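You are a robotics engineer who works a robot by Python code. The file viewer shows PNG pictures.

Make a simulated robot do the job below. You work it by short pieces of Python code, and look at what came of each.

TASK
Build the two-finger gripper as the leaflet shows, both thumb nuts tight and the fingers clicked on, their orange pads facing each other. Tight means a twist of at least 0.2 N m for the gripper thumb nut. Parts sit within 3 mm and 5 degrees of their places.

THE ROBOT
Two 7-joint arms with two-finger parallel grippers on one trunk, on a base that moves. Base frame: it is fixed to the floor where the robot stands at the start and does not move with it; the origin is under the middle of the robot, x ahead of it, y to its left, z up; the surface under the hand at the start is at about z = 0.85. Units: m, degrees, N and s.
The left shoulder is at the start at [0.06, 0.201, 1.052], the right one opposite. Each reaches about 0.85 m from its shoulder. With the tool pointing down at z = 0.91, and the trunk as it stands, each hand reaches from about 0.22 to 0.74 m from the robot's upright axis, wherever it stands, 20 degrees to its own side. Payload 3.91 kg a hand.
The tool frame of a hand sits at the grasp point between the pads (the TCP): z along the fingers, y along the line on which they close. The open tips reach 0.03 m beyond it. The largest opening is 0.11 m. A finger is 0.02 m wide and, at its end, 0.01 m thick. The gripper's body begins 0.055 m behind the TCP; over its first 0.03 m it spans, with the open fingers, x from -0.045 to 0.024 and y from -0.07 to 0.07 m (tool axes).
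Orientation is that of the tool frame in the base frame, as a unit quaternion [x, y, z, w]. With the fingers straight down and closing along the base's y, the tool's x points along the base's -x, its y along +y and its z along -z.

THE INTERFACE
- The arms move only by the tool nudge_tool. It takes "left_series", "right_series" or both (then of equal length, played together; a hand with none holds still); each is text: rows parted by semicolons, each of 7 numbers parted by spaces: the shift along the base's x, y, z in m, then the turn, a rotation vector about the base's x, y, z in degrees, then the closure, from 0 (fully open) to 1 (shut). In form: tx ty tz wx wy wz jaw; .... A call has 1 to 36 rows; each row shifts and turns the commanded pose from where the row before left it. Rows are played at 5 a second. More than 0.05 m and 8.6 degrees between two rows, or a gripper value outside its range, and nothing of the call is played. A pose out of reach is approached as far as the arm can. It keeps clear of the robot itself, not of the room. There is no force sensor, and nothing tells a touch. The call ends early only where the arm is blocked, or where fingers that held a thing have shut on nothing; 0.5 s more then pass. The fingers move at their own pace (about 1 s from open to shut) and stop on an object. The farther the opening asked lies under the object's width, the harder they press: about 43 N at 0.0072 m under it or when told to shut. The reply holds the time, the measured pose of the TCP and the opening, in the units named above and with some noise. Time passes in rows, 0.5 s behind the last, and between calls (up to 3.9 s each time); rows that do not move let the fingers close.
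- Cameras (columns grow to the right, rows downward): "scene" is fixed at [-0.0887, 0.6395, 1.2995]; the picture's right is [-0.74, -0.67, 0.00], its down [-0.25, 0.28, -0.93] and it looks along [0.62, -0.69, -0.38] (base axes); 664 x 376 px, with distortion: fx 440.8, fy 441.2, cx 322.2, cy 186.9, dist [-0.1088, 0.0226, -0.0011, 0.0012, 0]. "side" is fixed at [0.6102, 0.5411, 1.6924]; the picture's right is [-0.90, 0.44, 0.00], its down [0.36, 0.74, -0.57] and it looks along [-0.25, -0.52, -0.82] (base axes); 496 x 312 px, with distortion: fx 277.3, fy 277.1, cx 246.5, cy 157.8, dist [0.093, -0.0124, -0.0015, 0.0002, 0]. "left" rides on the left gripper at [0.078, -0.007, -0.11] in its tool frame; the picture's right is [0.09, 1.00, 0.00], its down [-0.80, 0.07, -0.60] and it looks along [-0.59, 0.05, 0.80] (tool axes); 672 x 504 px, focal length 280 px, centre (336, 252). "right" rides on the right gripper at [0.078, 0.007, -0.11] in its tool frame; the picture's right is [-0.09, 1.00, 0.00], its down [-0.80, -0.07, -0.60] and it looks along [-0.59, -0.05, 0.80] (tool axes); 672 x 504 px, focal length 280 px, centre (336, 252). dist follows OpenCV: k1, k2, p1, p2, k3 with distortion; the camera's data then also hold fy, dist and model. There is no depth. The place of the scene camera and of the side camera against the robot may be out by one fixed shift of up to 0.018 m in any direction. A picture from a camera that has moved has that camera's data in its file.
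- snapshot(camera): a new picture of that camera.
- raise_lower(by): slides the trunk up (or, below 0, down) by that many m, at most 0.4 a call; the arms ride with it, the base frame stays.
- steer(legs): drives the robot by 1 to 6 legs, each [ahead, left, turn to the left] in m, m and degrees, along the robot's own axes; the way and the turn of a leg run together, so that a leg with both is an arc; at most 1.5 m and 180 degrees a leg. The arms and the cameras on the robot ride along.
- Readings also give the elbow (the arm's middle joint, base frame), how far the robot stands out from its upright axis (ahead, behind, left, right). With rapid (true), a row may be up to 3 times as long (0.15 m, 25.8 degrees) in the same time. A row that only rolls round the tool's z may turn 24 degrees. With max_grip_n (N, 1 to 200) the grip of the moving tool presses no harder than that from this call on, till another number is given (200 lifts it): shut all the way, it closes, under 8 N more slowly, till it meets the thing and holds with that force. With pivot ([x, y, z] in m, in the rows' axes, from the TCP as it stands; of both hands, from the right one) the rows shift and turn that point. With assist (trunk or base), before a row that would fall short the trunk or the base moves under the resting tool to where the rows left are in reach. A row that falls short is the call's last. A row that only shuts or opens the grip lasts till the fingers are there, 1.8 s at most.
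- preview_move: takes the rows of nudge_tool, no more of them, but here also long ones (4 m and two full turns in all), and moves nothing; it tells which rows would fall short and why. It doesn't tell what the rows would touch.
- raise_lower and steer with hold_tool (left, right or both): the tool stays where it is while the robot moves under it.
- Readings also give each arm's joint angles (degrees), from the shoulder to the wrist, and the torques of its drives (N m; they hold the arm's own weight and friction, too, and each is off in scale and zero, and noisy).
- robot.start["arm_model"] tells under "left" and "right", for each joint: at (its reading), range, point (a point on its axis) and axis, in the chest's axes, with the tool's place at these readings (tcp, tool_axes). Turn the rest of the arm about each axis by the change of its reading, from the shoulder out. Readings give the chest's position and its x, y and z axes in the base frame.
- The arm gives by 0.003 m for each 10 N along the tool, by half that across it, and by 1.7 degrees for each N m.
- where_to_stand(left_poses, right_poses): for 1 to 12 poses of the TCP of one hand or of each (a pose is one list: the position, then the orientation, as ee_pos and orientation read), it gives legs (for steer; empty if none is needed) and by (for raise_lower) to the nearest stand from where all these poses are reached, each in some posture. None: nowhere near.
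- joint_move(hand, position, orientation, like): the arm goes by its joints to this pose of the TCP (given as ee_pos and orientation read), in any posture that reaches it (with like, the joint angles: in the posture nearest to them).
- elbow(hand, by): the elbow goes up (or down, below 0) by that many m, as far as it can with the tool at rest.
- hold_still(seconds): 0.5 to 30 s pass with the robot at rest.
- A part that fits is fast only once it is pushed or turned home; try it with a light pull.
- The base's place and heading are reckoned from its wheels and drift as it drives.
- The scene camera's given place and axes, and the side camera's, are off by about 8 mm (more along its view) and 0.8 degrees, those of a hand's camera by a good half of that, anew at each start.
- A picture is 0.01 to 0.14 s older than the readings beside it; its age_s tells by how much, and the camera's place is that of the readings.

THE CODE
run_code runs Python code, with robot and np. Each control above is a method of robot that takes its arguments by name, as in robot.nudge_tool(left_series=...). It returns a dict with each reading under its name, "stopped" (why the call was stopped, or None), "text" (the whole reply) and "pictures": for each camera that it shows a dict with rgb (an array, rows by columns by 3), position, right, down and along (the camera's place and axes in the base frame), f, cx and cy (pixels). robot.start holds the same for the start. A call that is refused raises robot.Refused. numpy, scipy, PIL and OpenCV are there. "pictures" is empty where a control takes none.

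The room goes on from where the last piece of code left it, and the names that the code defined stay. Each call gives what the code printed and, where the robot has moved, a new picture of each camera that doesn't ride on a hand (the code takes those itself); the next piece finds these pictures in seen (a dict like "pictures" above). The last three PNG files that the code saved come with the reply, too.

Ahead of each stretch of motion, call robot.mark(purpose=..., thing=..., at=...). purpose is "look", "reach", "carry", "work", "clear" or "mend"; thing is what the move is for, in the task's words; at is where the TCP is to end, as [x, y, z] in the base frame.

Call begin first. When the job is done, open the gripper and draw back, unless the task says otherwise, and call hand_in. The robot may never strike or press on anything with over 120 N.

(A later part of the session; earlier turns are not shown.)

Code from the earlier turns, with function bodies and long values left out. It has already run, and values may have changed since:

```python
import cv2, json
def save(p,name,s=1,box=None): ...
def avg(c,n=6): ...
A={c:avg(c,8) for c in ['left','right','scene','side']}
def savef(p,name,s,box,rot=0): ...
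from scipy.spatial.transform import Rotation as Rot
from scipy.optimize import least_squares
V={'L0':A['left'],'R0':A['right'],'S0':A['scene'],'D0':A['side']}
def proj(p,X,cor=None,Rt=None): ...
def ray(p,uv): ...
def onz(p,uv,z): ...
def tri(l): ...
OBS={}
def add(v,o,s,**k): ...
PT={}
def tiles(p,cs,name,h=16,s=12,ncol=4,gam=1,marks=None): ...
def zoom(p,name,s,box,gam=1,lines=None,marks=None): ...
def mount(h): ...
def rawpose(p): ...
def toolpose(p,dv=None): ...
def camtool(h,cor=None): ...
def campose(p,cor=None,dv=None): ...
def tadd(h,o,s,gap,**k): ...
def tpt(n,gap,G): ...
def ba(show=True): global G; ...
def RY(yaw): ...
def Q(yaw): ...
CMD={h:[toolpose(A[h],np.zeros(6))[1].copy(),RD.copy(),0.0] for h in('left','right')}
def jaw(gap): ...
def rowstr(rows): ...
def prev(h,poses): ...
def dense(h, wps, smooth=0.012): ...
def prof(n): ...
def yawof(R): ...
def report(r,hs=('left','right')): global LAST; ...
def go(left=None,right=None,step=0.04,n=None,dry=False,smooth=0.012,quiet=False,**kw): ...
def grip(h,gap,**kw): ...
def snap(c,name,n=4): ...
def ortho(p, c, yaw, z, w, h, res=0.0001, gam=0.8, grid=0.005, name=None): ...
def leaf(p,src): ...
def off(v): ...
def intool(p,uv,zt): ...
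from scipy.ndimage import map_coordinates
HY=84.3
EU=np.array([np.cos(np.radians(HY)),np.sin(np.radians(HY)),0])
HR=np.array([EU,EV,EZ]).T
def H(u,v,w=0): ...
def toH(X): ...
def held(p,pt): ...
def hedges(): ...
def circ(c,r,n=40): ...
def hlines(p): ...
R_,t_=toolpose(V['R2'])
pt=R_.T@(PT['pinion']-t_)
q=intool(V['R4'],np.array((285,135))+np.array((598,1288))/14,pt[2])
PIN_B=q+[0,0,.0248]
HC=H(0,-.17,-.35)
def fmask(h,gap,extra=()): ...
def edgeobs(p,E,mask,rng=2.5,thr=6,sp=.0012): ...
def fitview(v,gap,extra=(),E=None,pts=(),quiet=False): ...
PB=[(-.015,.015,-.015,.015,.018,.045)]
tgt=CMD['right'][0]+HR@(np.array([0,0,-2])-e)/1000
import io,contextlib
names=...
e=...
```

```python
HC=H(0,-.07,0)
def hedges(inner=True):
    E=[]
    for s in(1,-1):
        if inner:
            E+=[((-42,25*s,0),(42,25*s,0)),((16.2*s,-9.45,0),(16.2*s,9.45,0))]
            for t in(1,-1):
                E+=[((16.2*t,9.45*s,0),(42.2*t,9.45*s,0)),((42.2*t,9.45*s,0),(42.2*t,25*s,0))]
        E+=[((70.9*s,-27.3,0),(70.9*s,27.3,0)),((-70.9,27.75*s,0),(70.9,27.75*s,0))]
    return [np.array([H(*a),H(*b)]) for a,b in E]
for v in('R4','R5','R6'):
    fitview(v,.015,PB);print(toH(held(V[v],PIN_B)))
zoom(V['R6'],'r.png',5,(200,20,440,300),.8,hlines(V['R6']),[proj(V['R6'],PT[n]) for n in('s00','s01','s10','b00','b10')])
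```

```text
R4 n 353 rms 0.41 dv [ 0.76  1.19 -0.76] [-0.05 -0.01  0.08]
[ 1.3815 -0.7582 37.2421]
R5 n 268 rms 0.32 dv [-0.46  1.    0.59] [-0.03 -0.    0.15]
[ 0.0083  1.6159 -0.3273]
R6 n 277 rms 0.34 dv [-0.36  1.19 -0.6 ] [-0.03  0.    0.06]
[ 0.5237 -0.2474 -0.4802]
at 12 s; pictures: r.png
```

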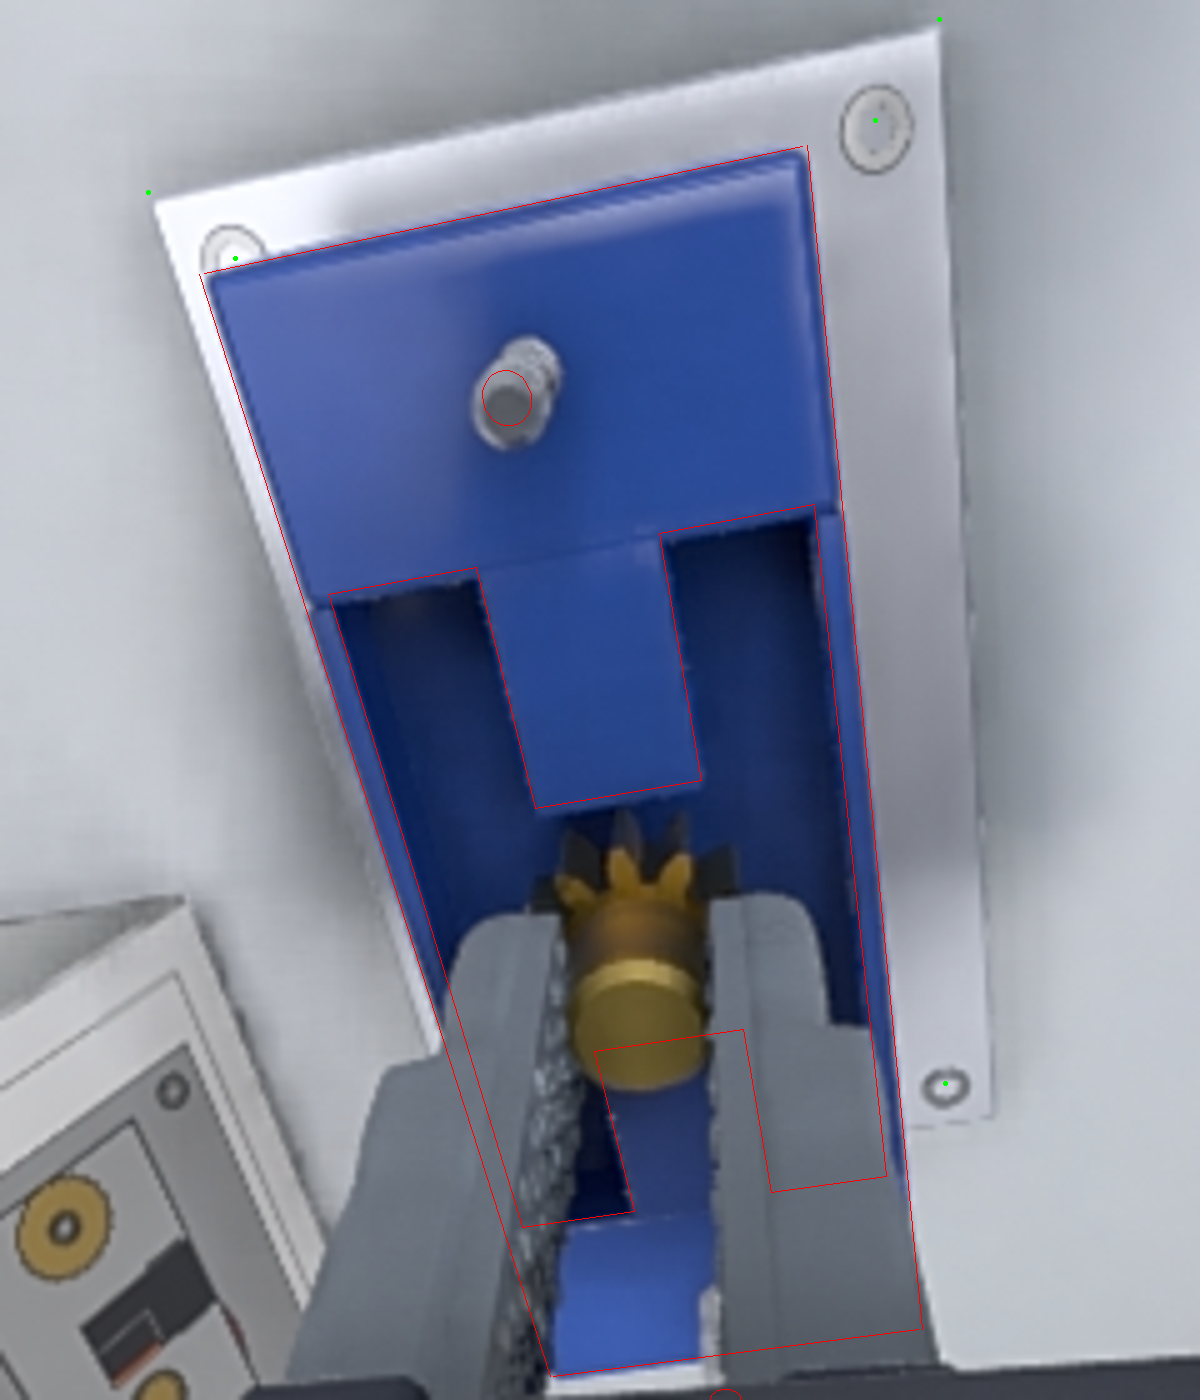

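```python
def hedges(inner=True):
    E=[]
    for s in(1,-1):
        if inner:
            E+=[((-42,25*s,0),(42,25*s,0)),((16.2*s,-9.45,0),(16.2*s,9.45,0))]
            for t in(1,-1):
                E+=[((16.2*t,9.45*s,0),(42.2*t,9.45*s,0)),((42.2*t,9.45*s,0),(42.2*t,25*s,0))]
        E+=[((-70.9,27.75*s,0),(70.9,27.75*s,0))]
    return [np.array([H(*a),H(*b)]) for a,b in E]
fitview('R6',.015,PB);e=toH(held(V['R6'],PIN_B));print(e)
tgt=CMD['right'][0]+HR@(np.array([0.1,-.3,-3.2])-e)/1000
go(right=[(tgt,None,None)],n=2)
snap('right','R7');fitview('R7',.015,PB);e=toH(held(V['R7'],PIN_B));print(e)
```

```text
R6 n 248 rms 0.32 dv [-0.46  0.18 -0.48] [-0.01  0.    0.04]
[-0.467  -0.2531 -0.3581]
t 12.6 stopped None chest [0.0019, 0.0005, 1.0522]
  right [0.4214, 0.0393, 0.9604] err mm [-1.   0.7  1.1] rot err [0.26 0.22 0.01] gap 0.015 
    q [-19.1, 45.0, 24.8, 93.4, -36.6, 63.7, -18.3] tau [-3.16, -13.97, 1.68, -5.29, -0.32, 0.11, -0.06]
R7 tool from cam [0.4216 0.039  0.9619] -cmd mm [-0.8  0.4  2.6] [0.37 0.25 0.08]
R7 n 254 rms 0.32 dv [-0.37 -0.44 -1.23] [-0.02  0.    0.08]
[ 0.1807 -0.4162 -2.5584]
at 13 s; pictures: scene, side
```

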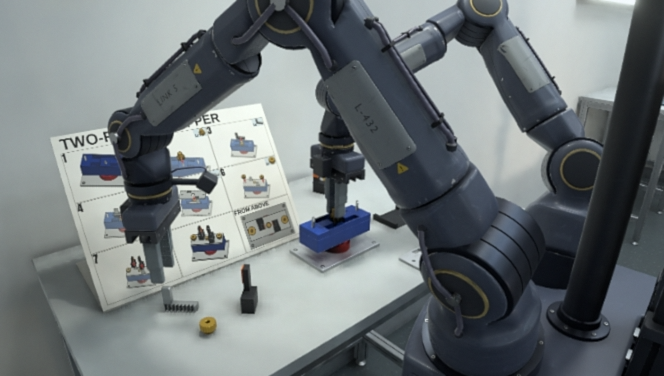

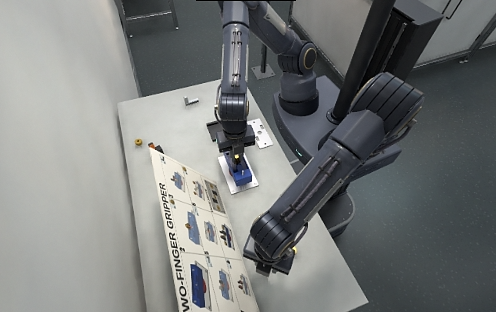

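```python
def jac(h,q):
    m=robot.start['arm_model'][h];pts=np.array(m['point']);ax=np.array(m['axis']);tcp=np.array(m['tcp']);T=np.array(m['tool_axes']).T
    for i in range(7):
        R=Rot.from_rotvec(ax[i]/np.linalg.norm(ax[i])*np.radians(q[i]-m['at'][i])).as_matrix()
        pts[i+1:]=(pts[i+1:]-pts[i])@R.T+pts[i];ax[i+1:]=ax[i+1:]@R.T;tcp=R@(tcp-pts[i])+pts[i];T=R@T
    return np.vstack([np.cross(ax,tcp-pts).T,ax.T]),tcp,T
tgt=CMD['right'][0]+HR@np.array([-.1,.2,-3])/1000
go(right=[(tgt,None,None)],n=2)
snap('right','R8');fitview('R8',.015,PB);e=toH(held(V['R8'],PIN_B));print(e)
zoom(V['R8'],'r2.png',10,(280,135,380,255),.7)
```

```text
t 13.2 stopped None chest [0.0021, 0.0004, 1.0521]
  right [0.4205, 0.0393, 0.9567] err mm [-1.7  0.8  0.4] rot err [0.34 0.13 0.01] gap 0.015 
    q [-19.1, 45.2, 24.6, 93.8, -36.9, 63.2, -18.0] tau [-3.68, -14.7, 1.77, -4.52, -0.13, 0.09, -0.01]
R8 tool from cam [0.4218 0.0383 0.9574] -cmd mm [-0.4 -0.2  1.1] [0.47 0.22 0.02]
R8 n 248 rms 0.31 dv [-0.7   0.19  0.1 ] [-0.03  0.    0.12]
[ 0.1264 -0.247  -5.6918]
at 13 s; pictures: scene, side, r2.png
```

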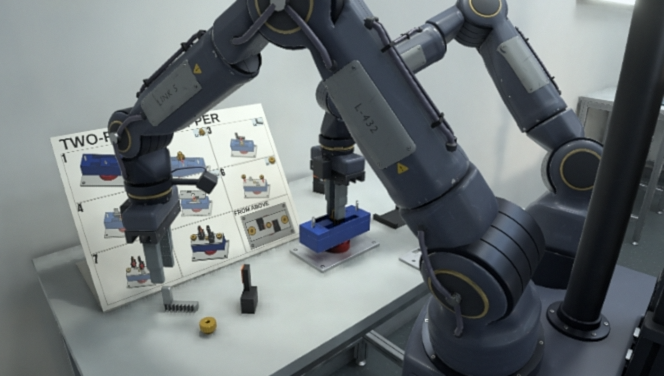

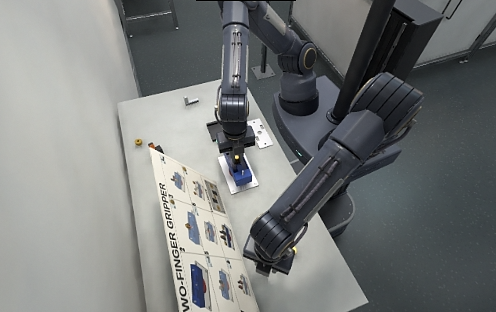

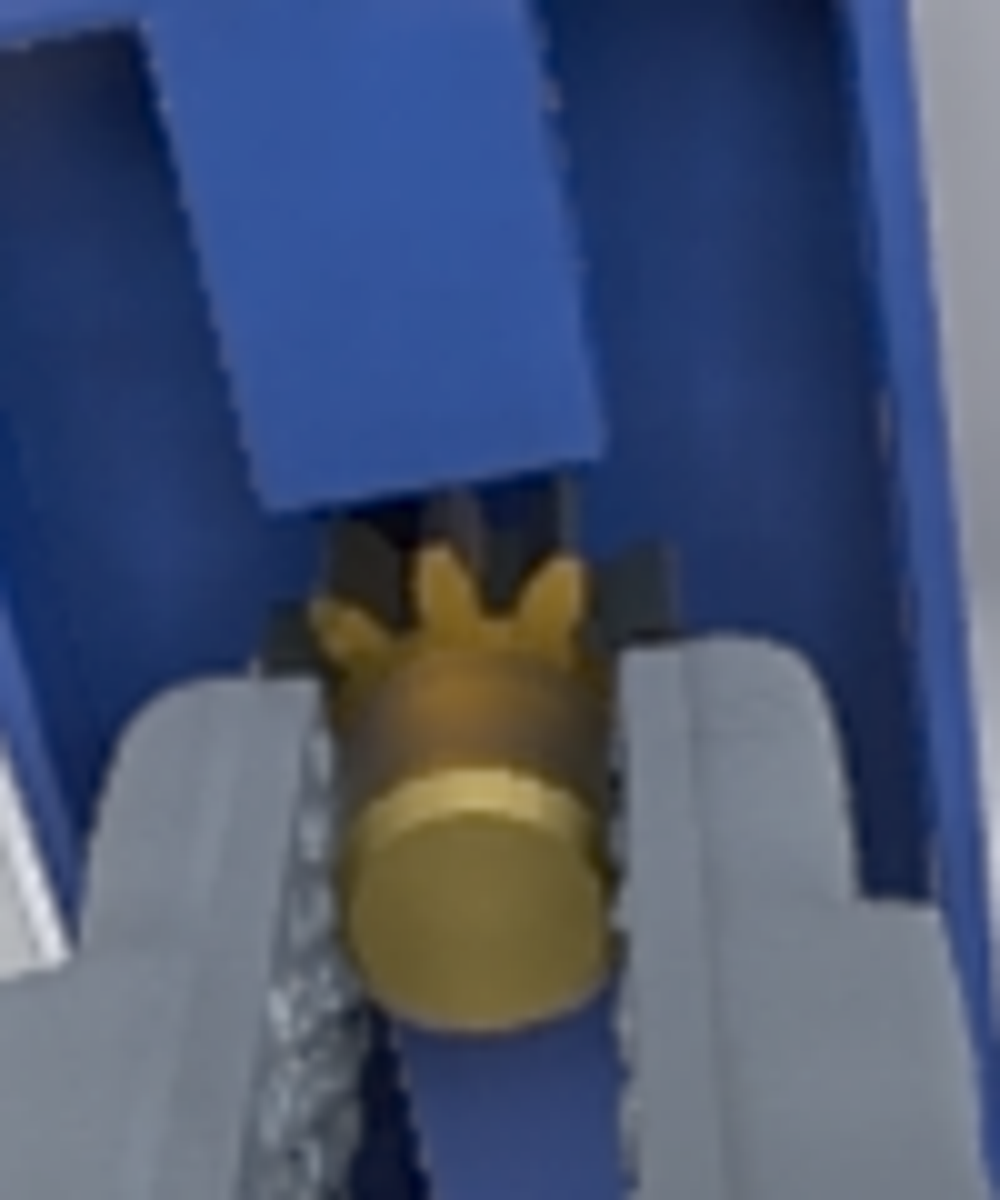

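```python
for q in [(432,545),(572,556),(315,603)]:
    x=toH(onz(V['R8'],np.array((280,135))+np.array(q)/10,HC[2]+(e[2]+10.5)/1000))-e;print(x,np.hypot(x[0],x[1]),(np.degrees(np.arctan2(x[1],x[0]))+15)%30-15)
tgt=CMD['right'][0]+HR@np.array([0,.1,-7.4])/1000
go(right=[(tgt,None,None)],n=3)
snap('right','R9');fitview('R9',.015,PB);e=toH(held(V['R9'],PIN_B));print(e)
zoom(V['R9'],'r2.png',10,(280,135,380,255),.7)
```

```text
[-14.9539  -0.0044  10.5   ] 14.953876840862689 0.016779811550549084
[-13.0482   7.2283  10.5   ] 14.916559692960996 1.0147741230363465
[-12.7741  -6.8735  10.5   ] 14.50593858833323 -1.7160729117051403
t 14.0 stopped None chest [0.0013, 0.0011, 1.0514]
  right [0.4213, 0.0393, 0.9529] err mm [-0.8  0.8  4. ] rot err [0.18 0.15 0.01] gap 0.015 
    q [-19.2, 45.8, 24.3, 93.8, -37.2, 62.7, -17.8] tau [-3.54, -10.99, 1.1, -4.11, -0.24, -0.4, -0.01]
R9 tool from cam [0.421  0.0389 0.9528] -cmd mm [-1.1  0.3  3.9] [0.24 0.19 0.02]
R9 n 243 rms 0.3 dv [0.3  0.01 0.21] [-0.02 -0.    0.1 ]
[  0.3751  -0.5106 -10.2628]
at 14 s; pictures: scene, side, r2.png
```

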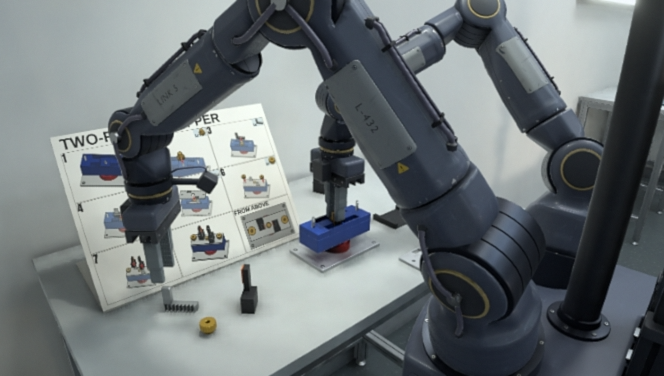

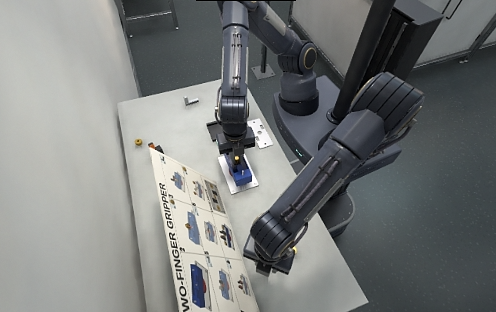

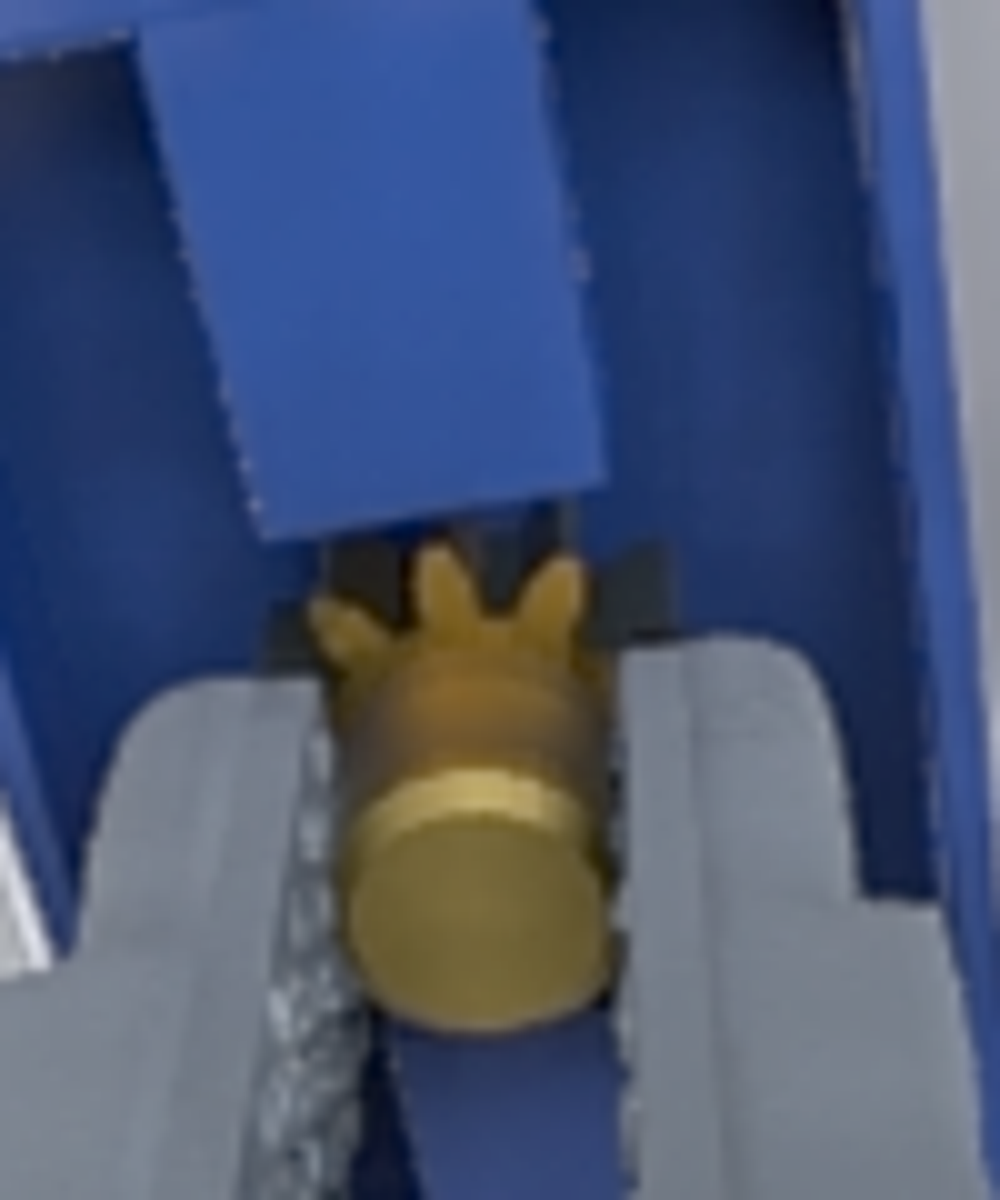

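```python
a=onz(V['L0'],np.array((30,110))+np.array((208,187))/16,.86);b=onz(V['L0'],np.array((30,110))+np.array((420,635))/16,.86)
yr=np.degrees(np.arctan2(*(b-a)[1::-1]));print('rackR yaw',yr)
p0=CMD['right'][0].copy()
robot.mark(purpose='clear',thing='pinion',at=list(p0+[0,0,.05]))
go(right=[(p0+[0,0,.003],None,jaw(.027))],n=1,quiet=True)
go(right=[(p0+[0,0,.05],None,jaw(.03))],step=.025)
snap('right','R10')
tr=np.array([.4683,-.361,.945])
tl=np.array([.491,.3741,.897])+off('L1')
robot.mark(purpose='reach',thing='rack',at=list(tl))
go(left=[(tl,RY(42),jaw(.024))],right=[([.44,-.1,1.02],RY(55),None),(tr+[0,.02,.05],RY(yr),None),(tr,None,jaw(.032))])
snap('left','L2');snap('right','R11')
zoom(V['R10'],'r.png',8,(250,90,400,240),.7);zoom(V['L2'],'l.png',8,(280,100,420,270),.8);zoom(V['R11'],'r2.png',10,(280,90,390,235),.8)
```

```text
rackR yaw -1.66678888754873
t 15.8 stopped None chest [0.0018, 0.0012, 1.0513]
  right [0.4197, 0.038, 0.9986] err mm [-2.4 -0.5 -0.3] rot err [0.03 0.32 0.1 ] gap 0.03 
    q [-20.1, 41.8, 26.1, 90.8, -34.1, 69.3, -19.8] tau [-4.01, -13.01, 1.91, -5.16, -0.01, -0.08, -0.01]
R10 tool from cam [0.4194 0.0385 0.9988] -cmd mm [-2.7 -0.1 -0.1] [0.12 0.22 0.07]
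t 20.3 stopped None chest [0.0027, -0.0004, 1.0514]
  left [0.4909, 0.3747, 0.8965] err mm [-1.5  0.4  0.9] rot err [ 0.32  0.12 -0.16] gap 0.023 
    q [3.4, 36.1, -22.3, 88.9, -7.8, 49.9, 25.6] tau [-4.16, -13.01, 0.97, -5.83, 0.12, 0.05, -0.04]
  right [0.4675, -0.3613, 0.9439] err mm [-0.8 -0.3 -1.1] rot err [-0.11  0.    0.06] gap 0.0331 
    q [17.5, 26.4, 2.1, 93.4, -24.4, 56.9, -1.1] tau [-3.71, -13.54, 1.18, -5.12, 0.0, -0.02, -0.03]
L2 tool from cam [0.4893 0.3752 0.8967] -cmd mm [-3.1  0.9  1. ] [ 0.27  0.01 -0.15]
R11 tool from cam [ 0.466  -0.3619  0.9444] -cmd mm [-2.3 -0.9 -0.6] [-0.1  -0.03 -0.15]
at 20 s; pictures: scene, side, r.png, l.png, r2.png
```

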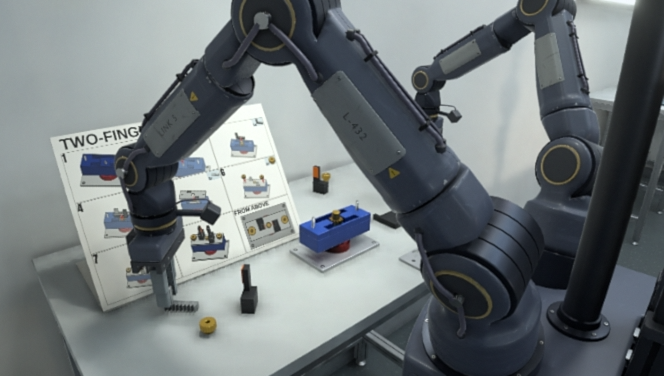

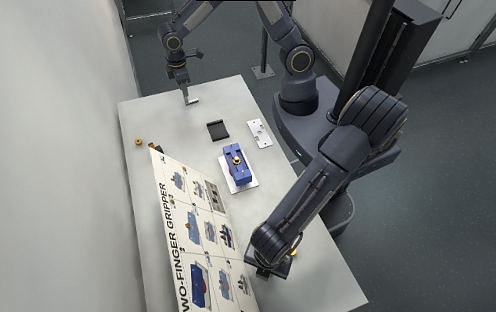

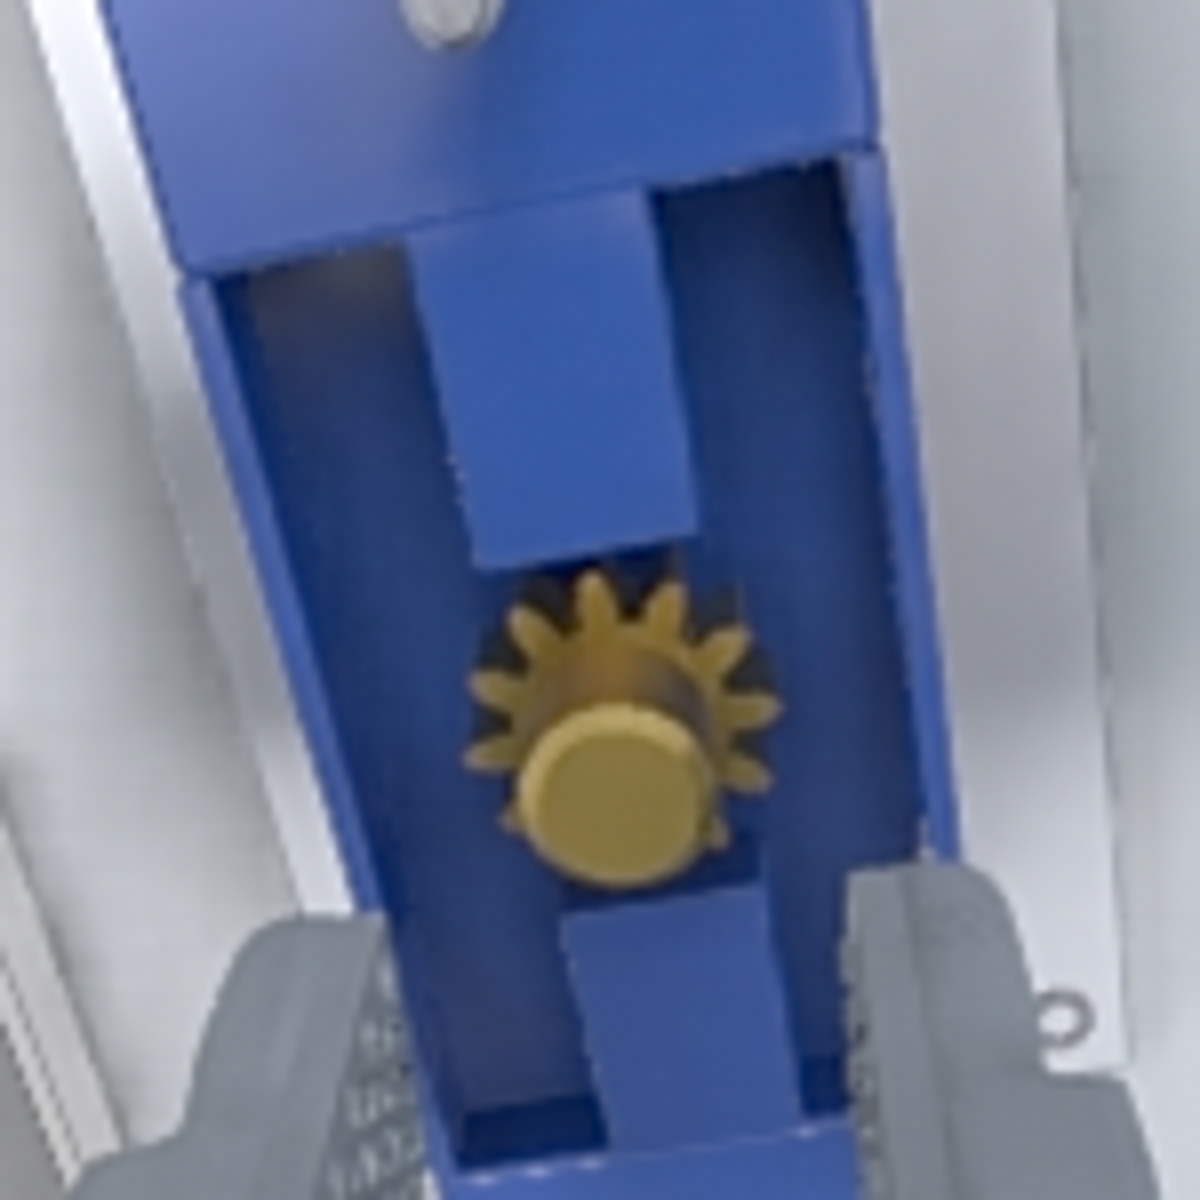

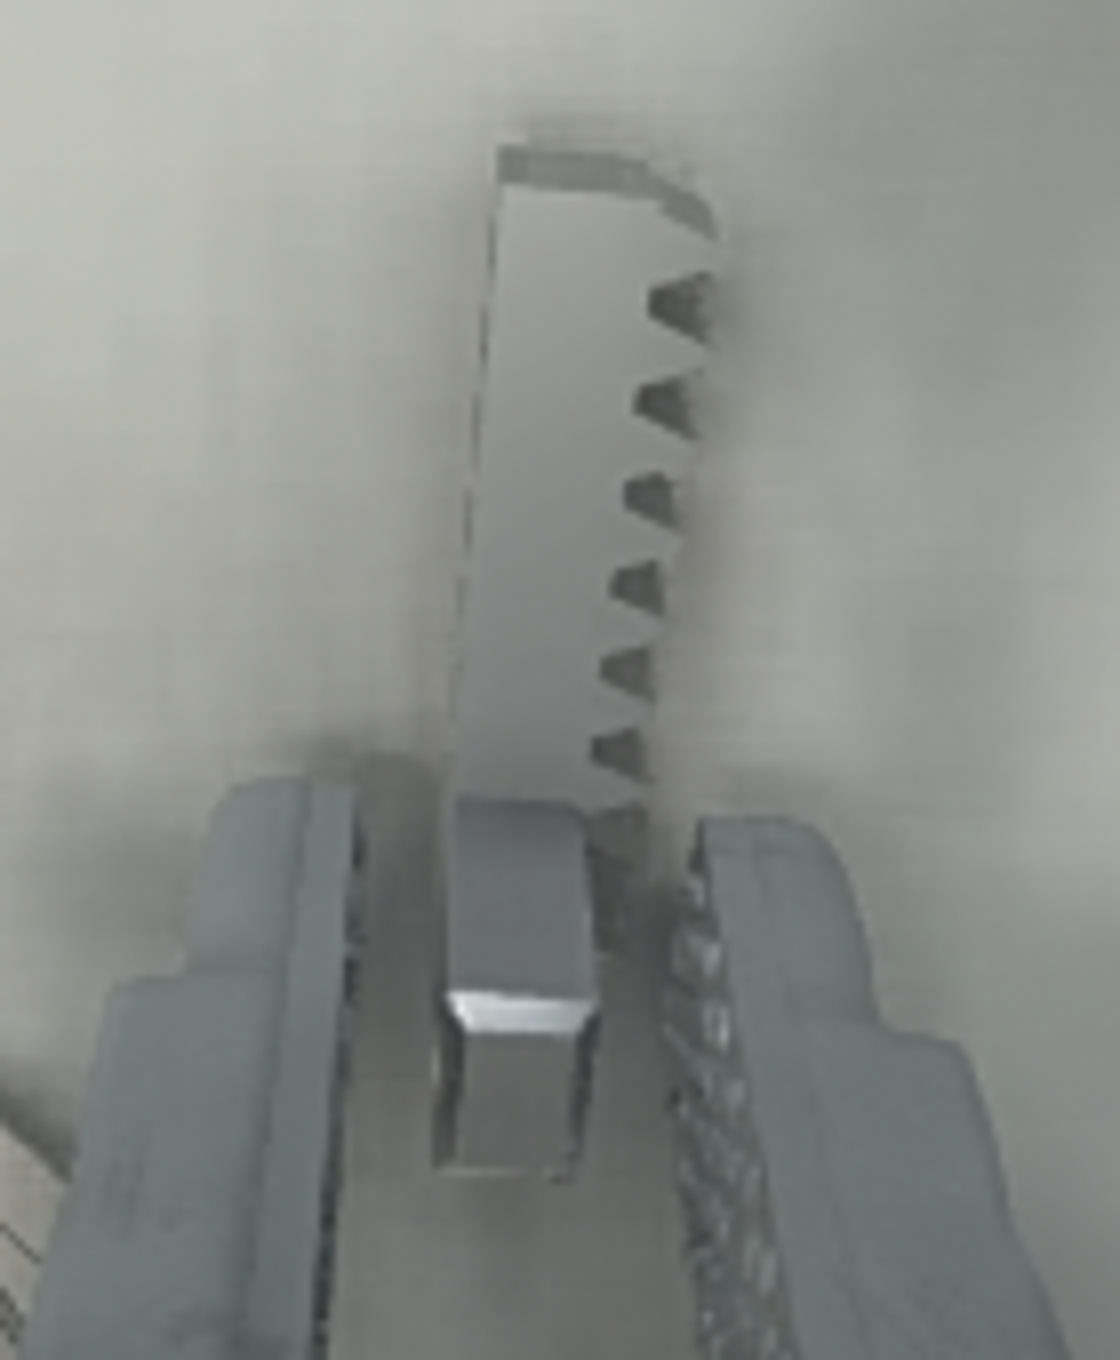

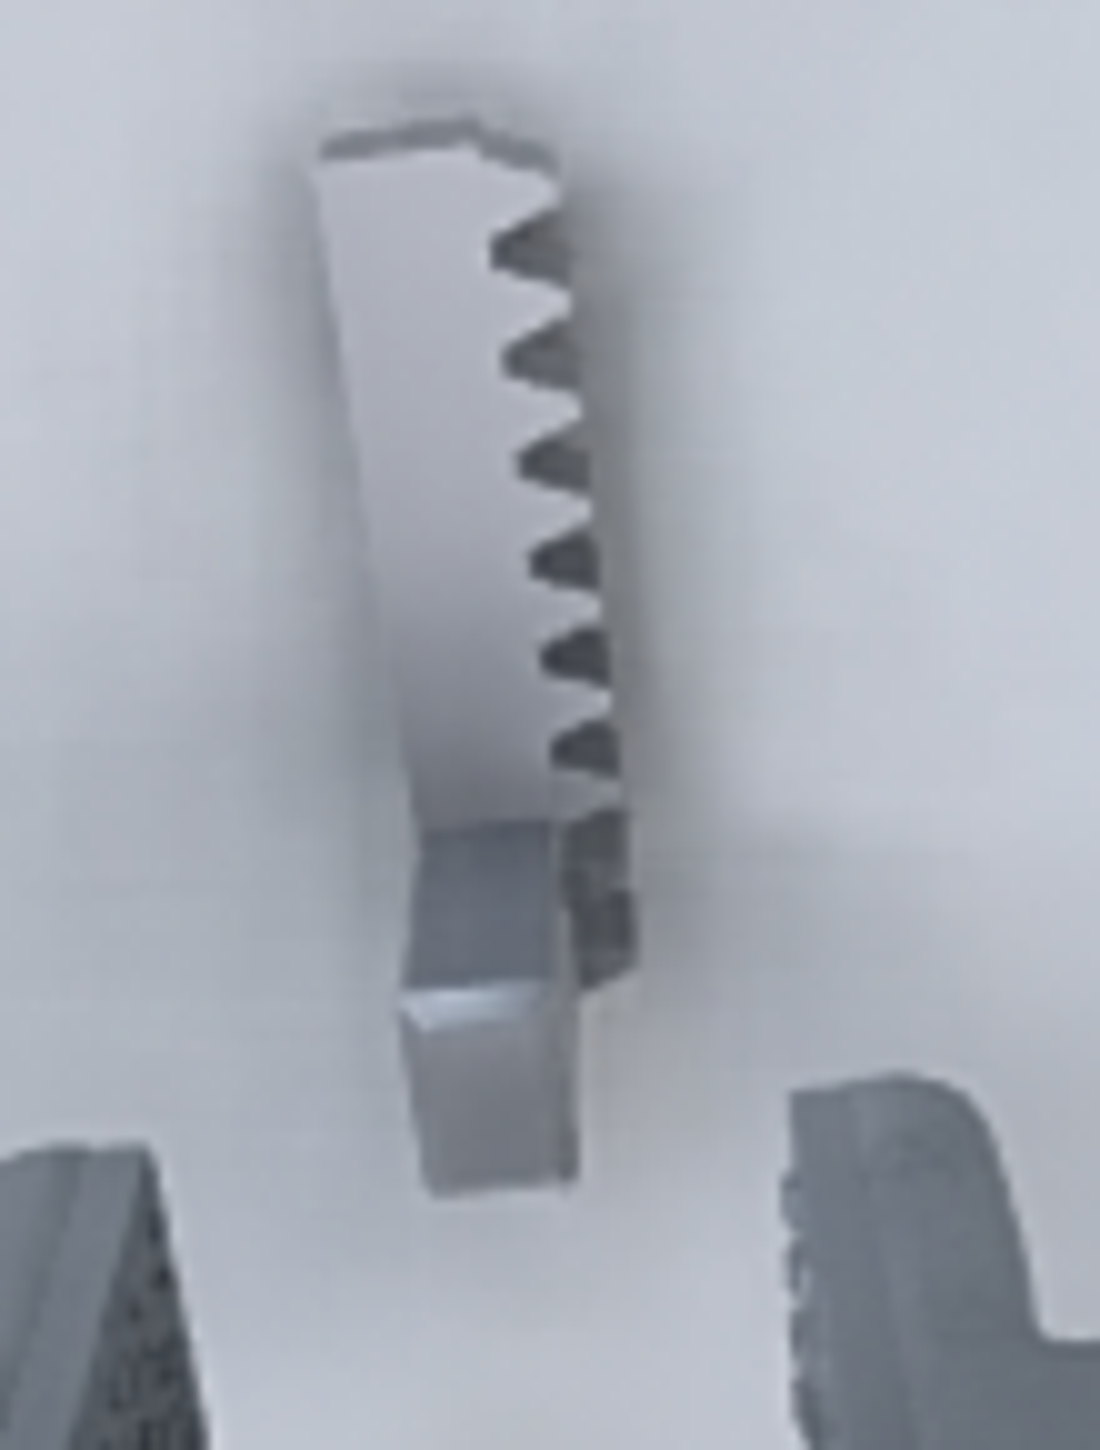

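```python
add('L1',(300,95),10,rg1=(591,217),rg3=(564,415),rg6=(529,689),re=(443,96),reb=(441,68),rp=(389,740),rq=(388,888))
add('L2',(280,100),8,rg1=(648,304),rg3=(623,496),rg6=(591,750),re=(499,183),reb=(497,145),rp=(457,797),rq=(447,990),postL=(520,1101))
add('R11',(280,90),10,postR=(489,1106))
tadd('left',(280,100),8,.023,fpm=(356,786),fpp=(700,818))
with contextlib.redirect_stdout(io.StringIO()) as f_: ba(False)
print(f_.getvalue())
for n in['rg1','rg3','rg6','re','reb','rp','rq','postL','postR']: print(n,PT[n])
print(np.linalg.norm(PT['rg1']-PT['rg6'])/5)
print('housing',np.mean([toH(PT[n]) for n in('i00','i01','i10','i11')],0),toH(PT['pin']))
fitview('R10',.03)
ortho(V['R10'],HC,HY,HC[2]-.0017,.05,.05,res=.00005,name='r.png')
ortho(V['R11'],PT['postR']-[.02,0,0],0,.86,.08,.04,res=.00005,name='r2.png')
grip('left',0,max_grip_n=35)
snap('left','L3');zoom(V['L3'],'l.png',8,(280,100,420,270),.8)
```

```text
left [-3.9849  1.0358 -6.7154] [-0.157  -0.3405 -0.0368] sd [0.1791 0.8352 1.1456] [0.0872 0.0625 0.0439]
right [ 4.5537 -0.0366  3.3222] [ 0.4151 -0.1993  0.1837] sd [0.17   0.8283 1.1351] [0.0798 0.0589 0.0428]
scene [ 6.2234 -7.9588 -0.5557] [ 0.0216 -0.5143 -0.7577] sd [1.8338 2.4106 1.6758] [0.1314 0.1108 0.1338]
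side [-13.4093   2.7405  16.6942] [ 0.4737 -0.2308  0.1441] sd [3.6065 3.7594 2.453 ] [0.2173 0.2145 0.1384]
G [ 0.0096  0.0302  0.0007  0.0231 -0.0633  0.046   0.0252] [0.0001 0.0014 0.0001 0.0005 0.0014 0.0004 0.0002]
L0 [-0.2493  0.0338  0.9152] [ 0.0312 -0.0188 -0.0087]
R0 [-0.3929  0.3005 -0.378 ] [-0.0267  0.0147  0.0582]
L1 [-0.3928  0.0813 -0.0778] [ 0.0048  0.01   -0.0072]
R1 [-0.2523  0.1092 -1.6688] [ 0.0102 -0.0296 -0.0041]
R2 [ 0.8595 -0.7357 -0.0996] [-0.0141  0.0037  0.0038]
R4 [0.3632 0.2482 0.034 ] [ 0.0046 -0.0117  0.0117]
R5 [-0.6509  0.12    0.6026] [-0.0159  0.0361 -0.0035]
L2 [ 0.8508 -0.5535  0.1411] [-0.0018  0.0003 -0.0081]
R11 [0.1139 0.2399 0.0327] [ 0.0029 -0.0014  0.0001]
[0.1, 0.3, 0.1, 0.2, 0.3, 0.1, 0.1, 0.1, 0.3, 0.3, 0.1, 0.2, 0.4, 0.4, 0.0, 0.3, 0.6, 0.6, 0.4, 0.4]

rg1 [0.4554 0.3496 0.8613]
rg3 [0.4646 0.3577 0.862 ]
rg6 [0.4791 0.3712 0.8594]
re [0.458  0.3382 0.8576]
reb [0.4581 0.3383 0.8455]
rp [0.4894 0.3675 0.8583]
rq [0.489  0.3663 0.8883]
postL [0.4905 0.3746 0.8906]
postR [ 0.4678 -0.3623  0.8892]
0.0064357351813062085
housing [ 0.0573  0.2804 -0.0615] [-0.1703  0.289  -3.308 ]
R10 n 365 rms 0.27 dv [0.55 0.5  0.73] [ 0.01 -0.01  0.03]
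t 22.1 stopped None chest [0.0028, -0.0003, 1.0513]
  left [0.49, 0.3733, 0.8973] err mm [-2.4 -1.   1.7] rot err [ 0.02  0.26 -0.16] gap 0.0093 
    q [3.5, 36.2, -22.2, 88.8, -7.6, 50.1, 25.4] tau [-4.64, -13.51, 0.46, -5.83, 0.0, 0.0, 0.06]
L3 tool from cam [0.4904 0.3739 0.8966] -cmd mm [-2.  -0.4  1. ] [ 0.08  0.16 -0.09]
at 22 s; pictures: scene, side, r.png, r2.png, l.png
```

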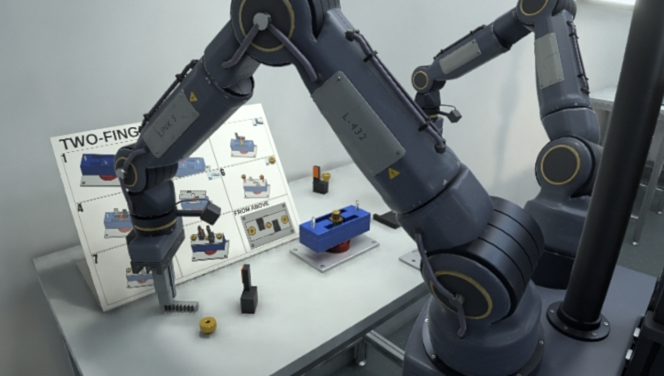

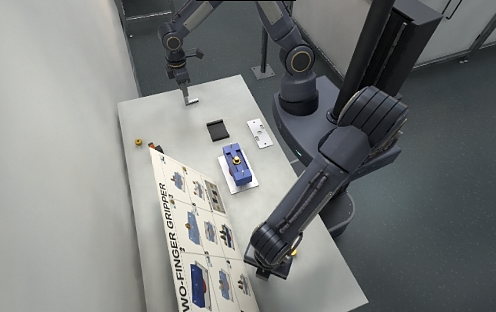

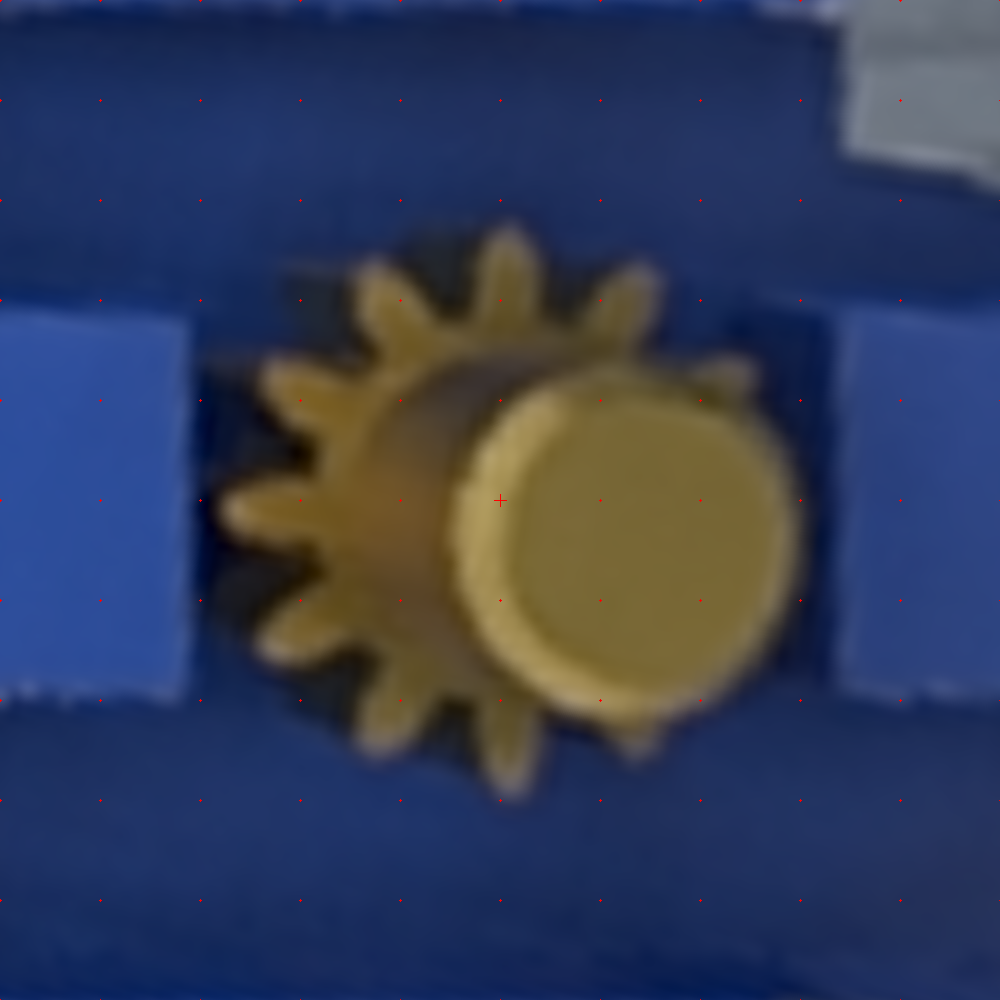

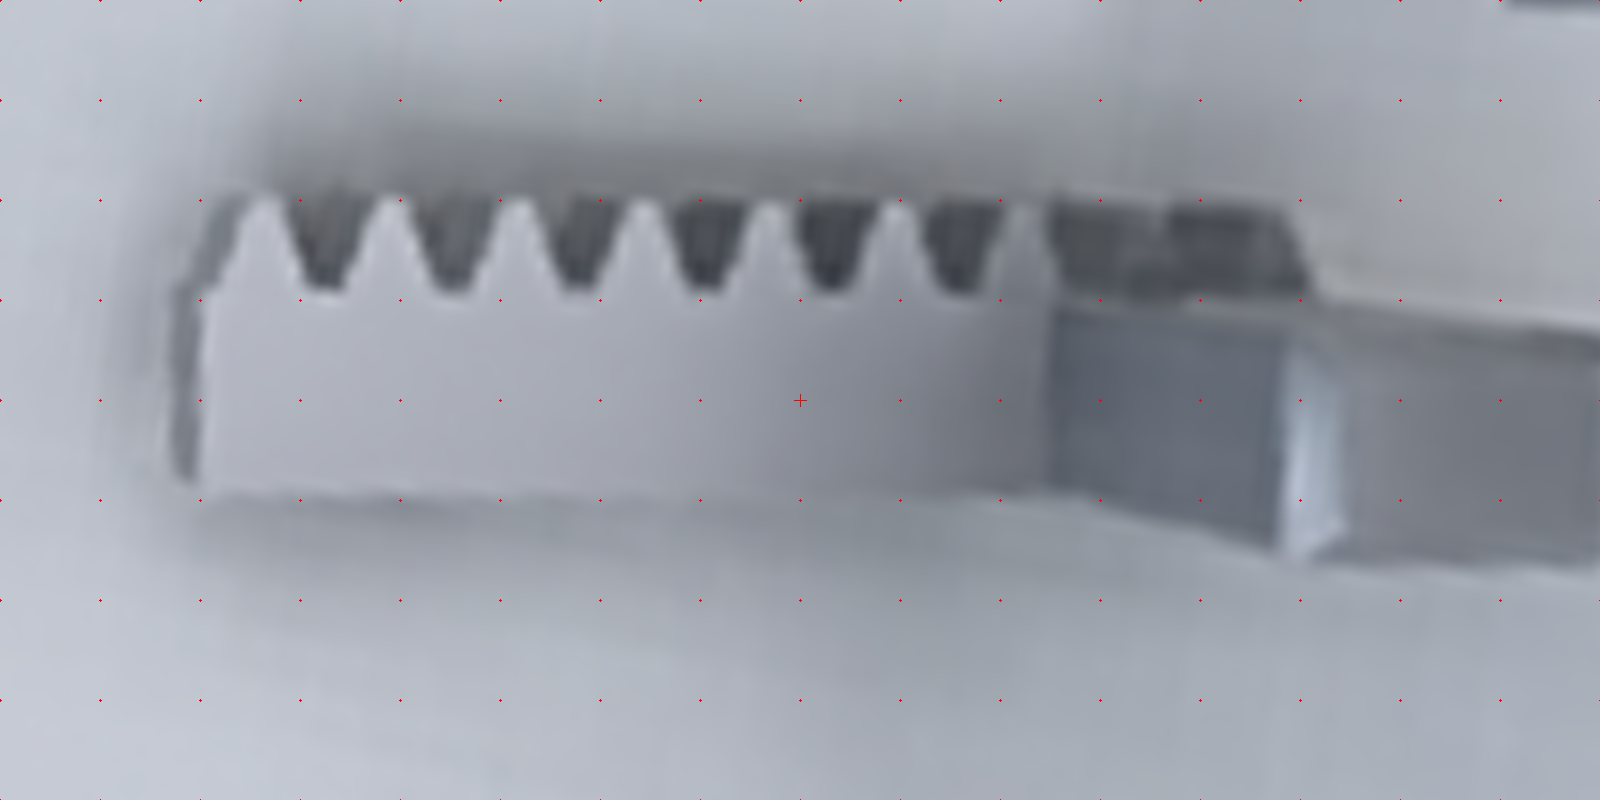

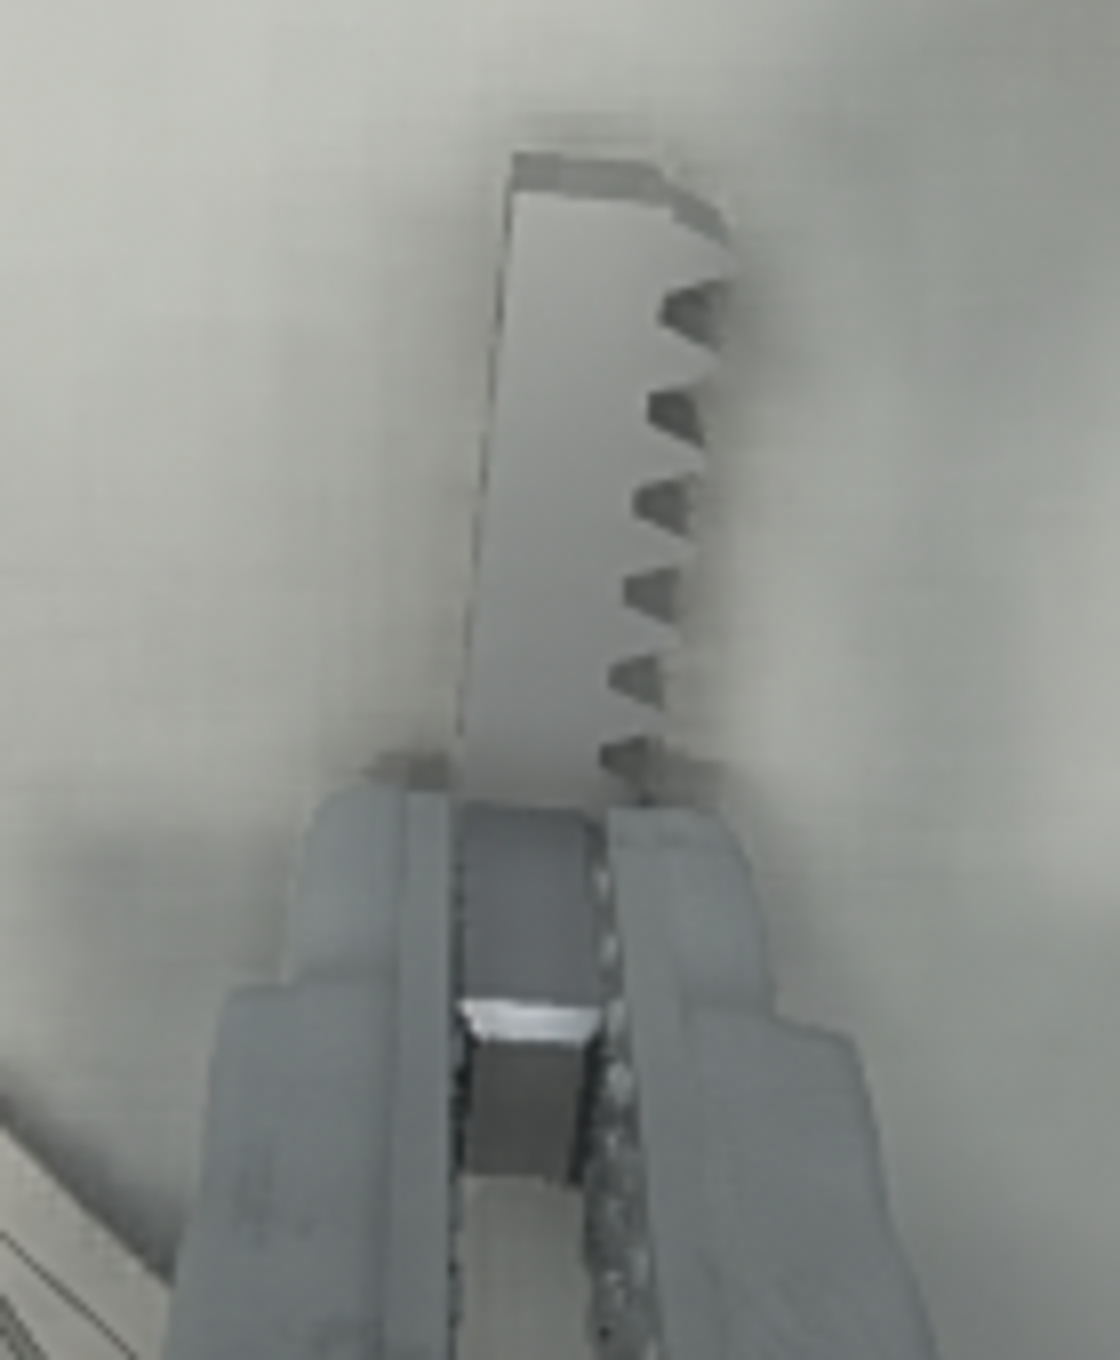

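```python
HC=H(0,.25,-.05)
def rackfit(p,uvs,ks):
    # gap roots -> rack pose in the tool frame, depth from the tooth pitch
    def f(x):
        d=np.array([-np.cos(x[3]),np.sin(x[3]),0]);X=x[:3]+np.outer((np.array(ks)-4)*.006283,d)
        return np.r_[(proj(p,X,Rt=camtool(p['cam']))-uvs).ravel()/.25,(x[2]-.0366)/.0007]
    s=least_squares(f,[.024,.005,.0366,0],x_scale=.001);print(s.x[:3]*1000,np.degrees(s.x[3]),s.fun.round(1));return s.x
uv=np.array((280,100))+np.array([(661,314),(647,410),(634,504),(622,594),(610,679),(600,759)])/8
RK=rackfit(V['L3'],uv,range(1,7))
def place(h,pt,X,yaw,bias):  # commanded TCP that puts tool point pt at X
    return np.array(X)-RY(yaw)@np.array(pt)+np.array(bias)
tl=place('left',RK[:3],H(.4,-14.55,30),HY,[.0015,-.0002,-.001])
tr=np.array([.4675,-.3623,.897])+[.0018,.0006,.0006]
p0=CMD['left'][0].copy()
robot.mark(purpose='carry',thing='rack',at=list(tl-[0,0,.032]))
go(left=[(p0+[0,0,.085],None,None),([.47,.26,1.012],RY(60),None),(tl+[0,.005,.025],RY(HY),None),(tl,None,None)],right=[(tr,RY(-.2),jaw(.024))],step=.035)
snap('left','L4');snap('right','R12')
RB=[(-.008,.051,-.006,.011,.035,.048)]
fitview('L4',.0093,RB)
def rackH(v,RK):
    p=V[v];a=toH(held(p,RK[:3]));b=toH(held(p,RK[:3]+.01*np.array([-np.cos(RK[3]),np.sin(RK[3]),0])));d=b-a
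    ang=(np.degrees(np.arctan2(d[1],d[0]))+90)%180-90;print('rack',a,'yaw',ang,'slope',np.degrees(d[2]/10));return a,ang
rackH('L4',RK)
zoom(V['L4'],'l.png',6,(270,50,490,290),.8,hlines(V['L4']),uv);zoom(V['R12'],'r.png',8,(270,90,410,270),.8)
```

```text
[23.2018  5.2576 36.1682] -0.13021091960365602 [-0.2 -0.1  0.   0.8  0.2  0.3  0.1 -0.4  0.3 -0.6 -0.3 -0.3 -0.6]
t 26.4 stopped None chest [0.0026, -0.0017, 1.0511]
  left [0.4431, 0.0589, 0.9861] err mm [-0.9 -0.5  1.4] rot err [-0.25 -0.07  0.02] gap 0.0093 
    q [-42.8, 34.6, -24.1, 97.6, -6.0, 57.6, 109.6] tau [-3.74, -10.32, 0.87, -6.31, 0.1, -0.06, -0.02]
  right [0.4669, -0.3622, 0.8966] err mm [-2.4 -0.5 -1. ] rot err [ 0.34 -0.   -0.49] gap 0.024 
    q [19.0, 31.2, 1.1, 95.2, -25.5, 50.1, -1.6] tau [-3.95, -14.39, 1.1, -4.57, 0.01, -0.02, -0.04]
L4 tool from cam [0.4424 0.0602 0.9858] -cmd mm [-1.6  0.7  1.2] [-0.13 -0.09  0.02]
R12 tool from cam [ 0.4678 -0.3617  0.8963] -cmd mm [-1.5 -0.  -1.3] [ 0.46 -0.07 -0.55]
L4 n 331 rms 0.39 dv [ 0.27  0.49 -1.39] [-0.03  0.01 -0.06]
rack [  1.3357 -14.6299  28.817 ] yaw -0.17111074890729583 slope -0.1488712525702184
at 26 s; pictures: scene, side, l.png, r.png
```

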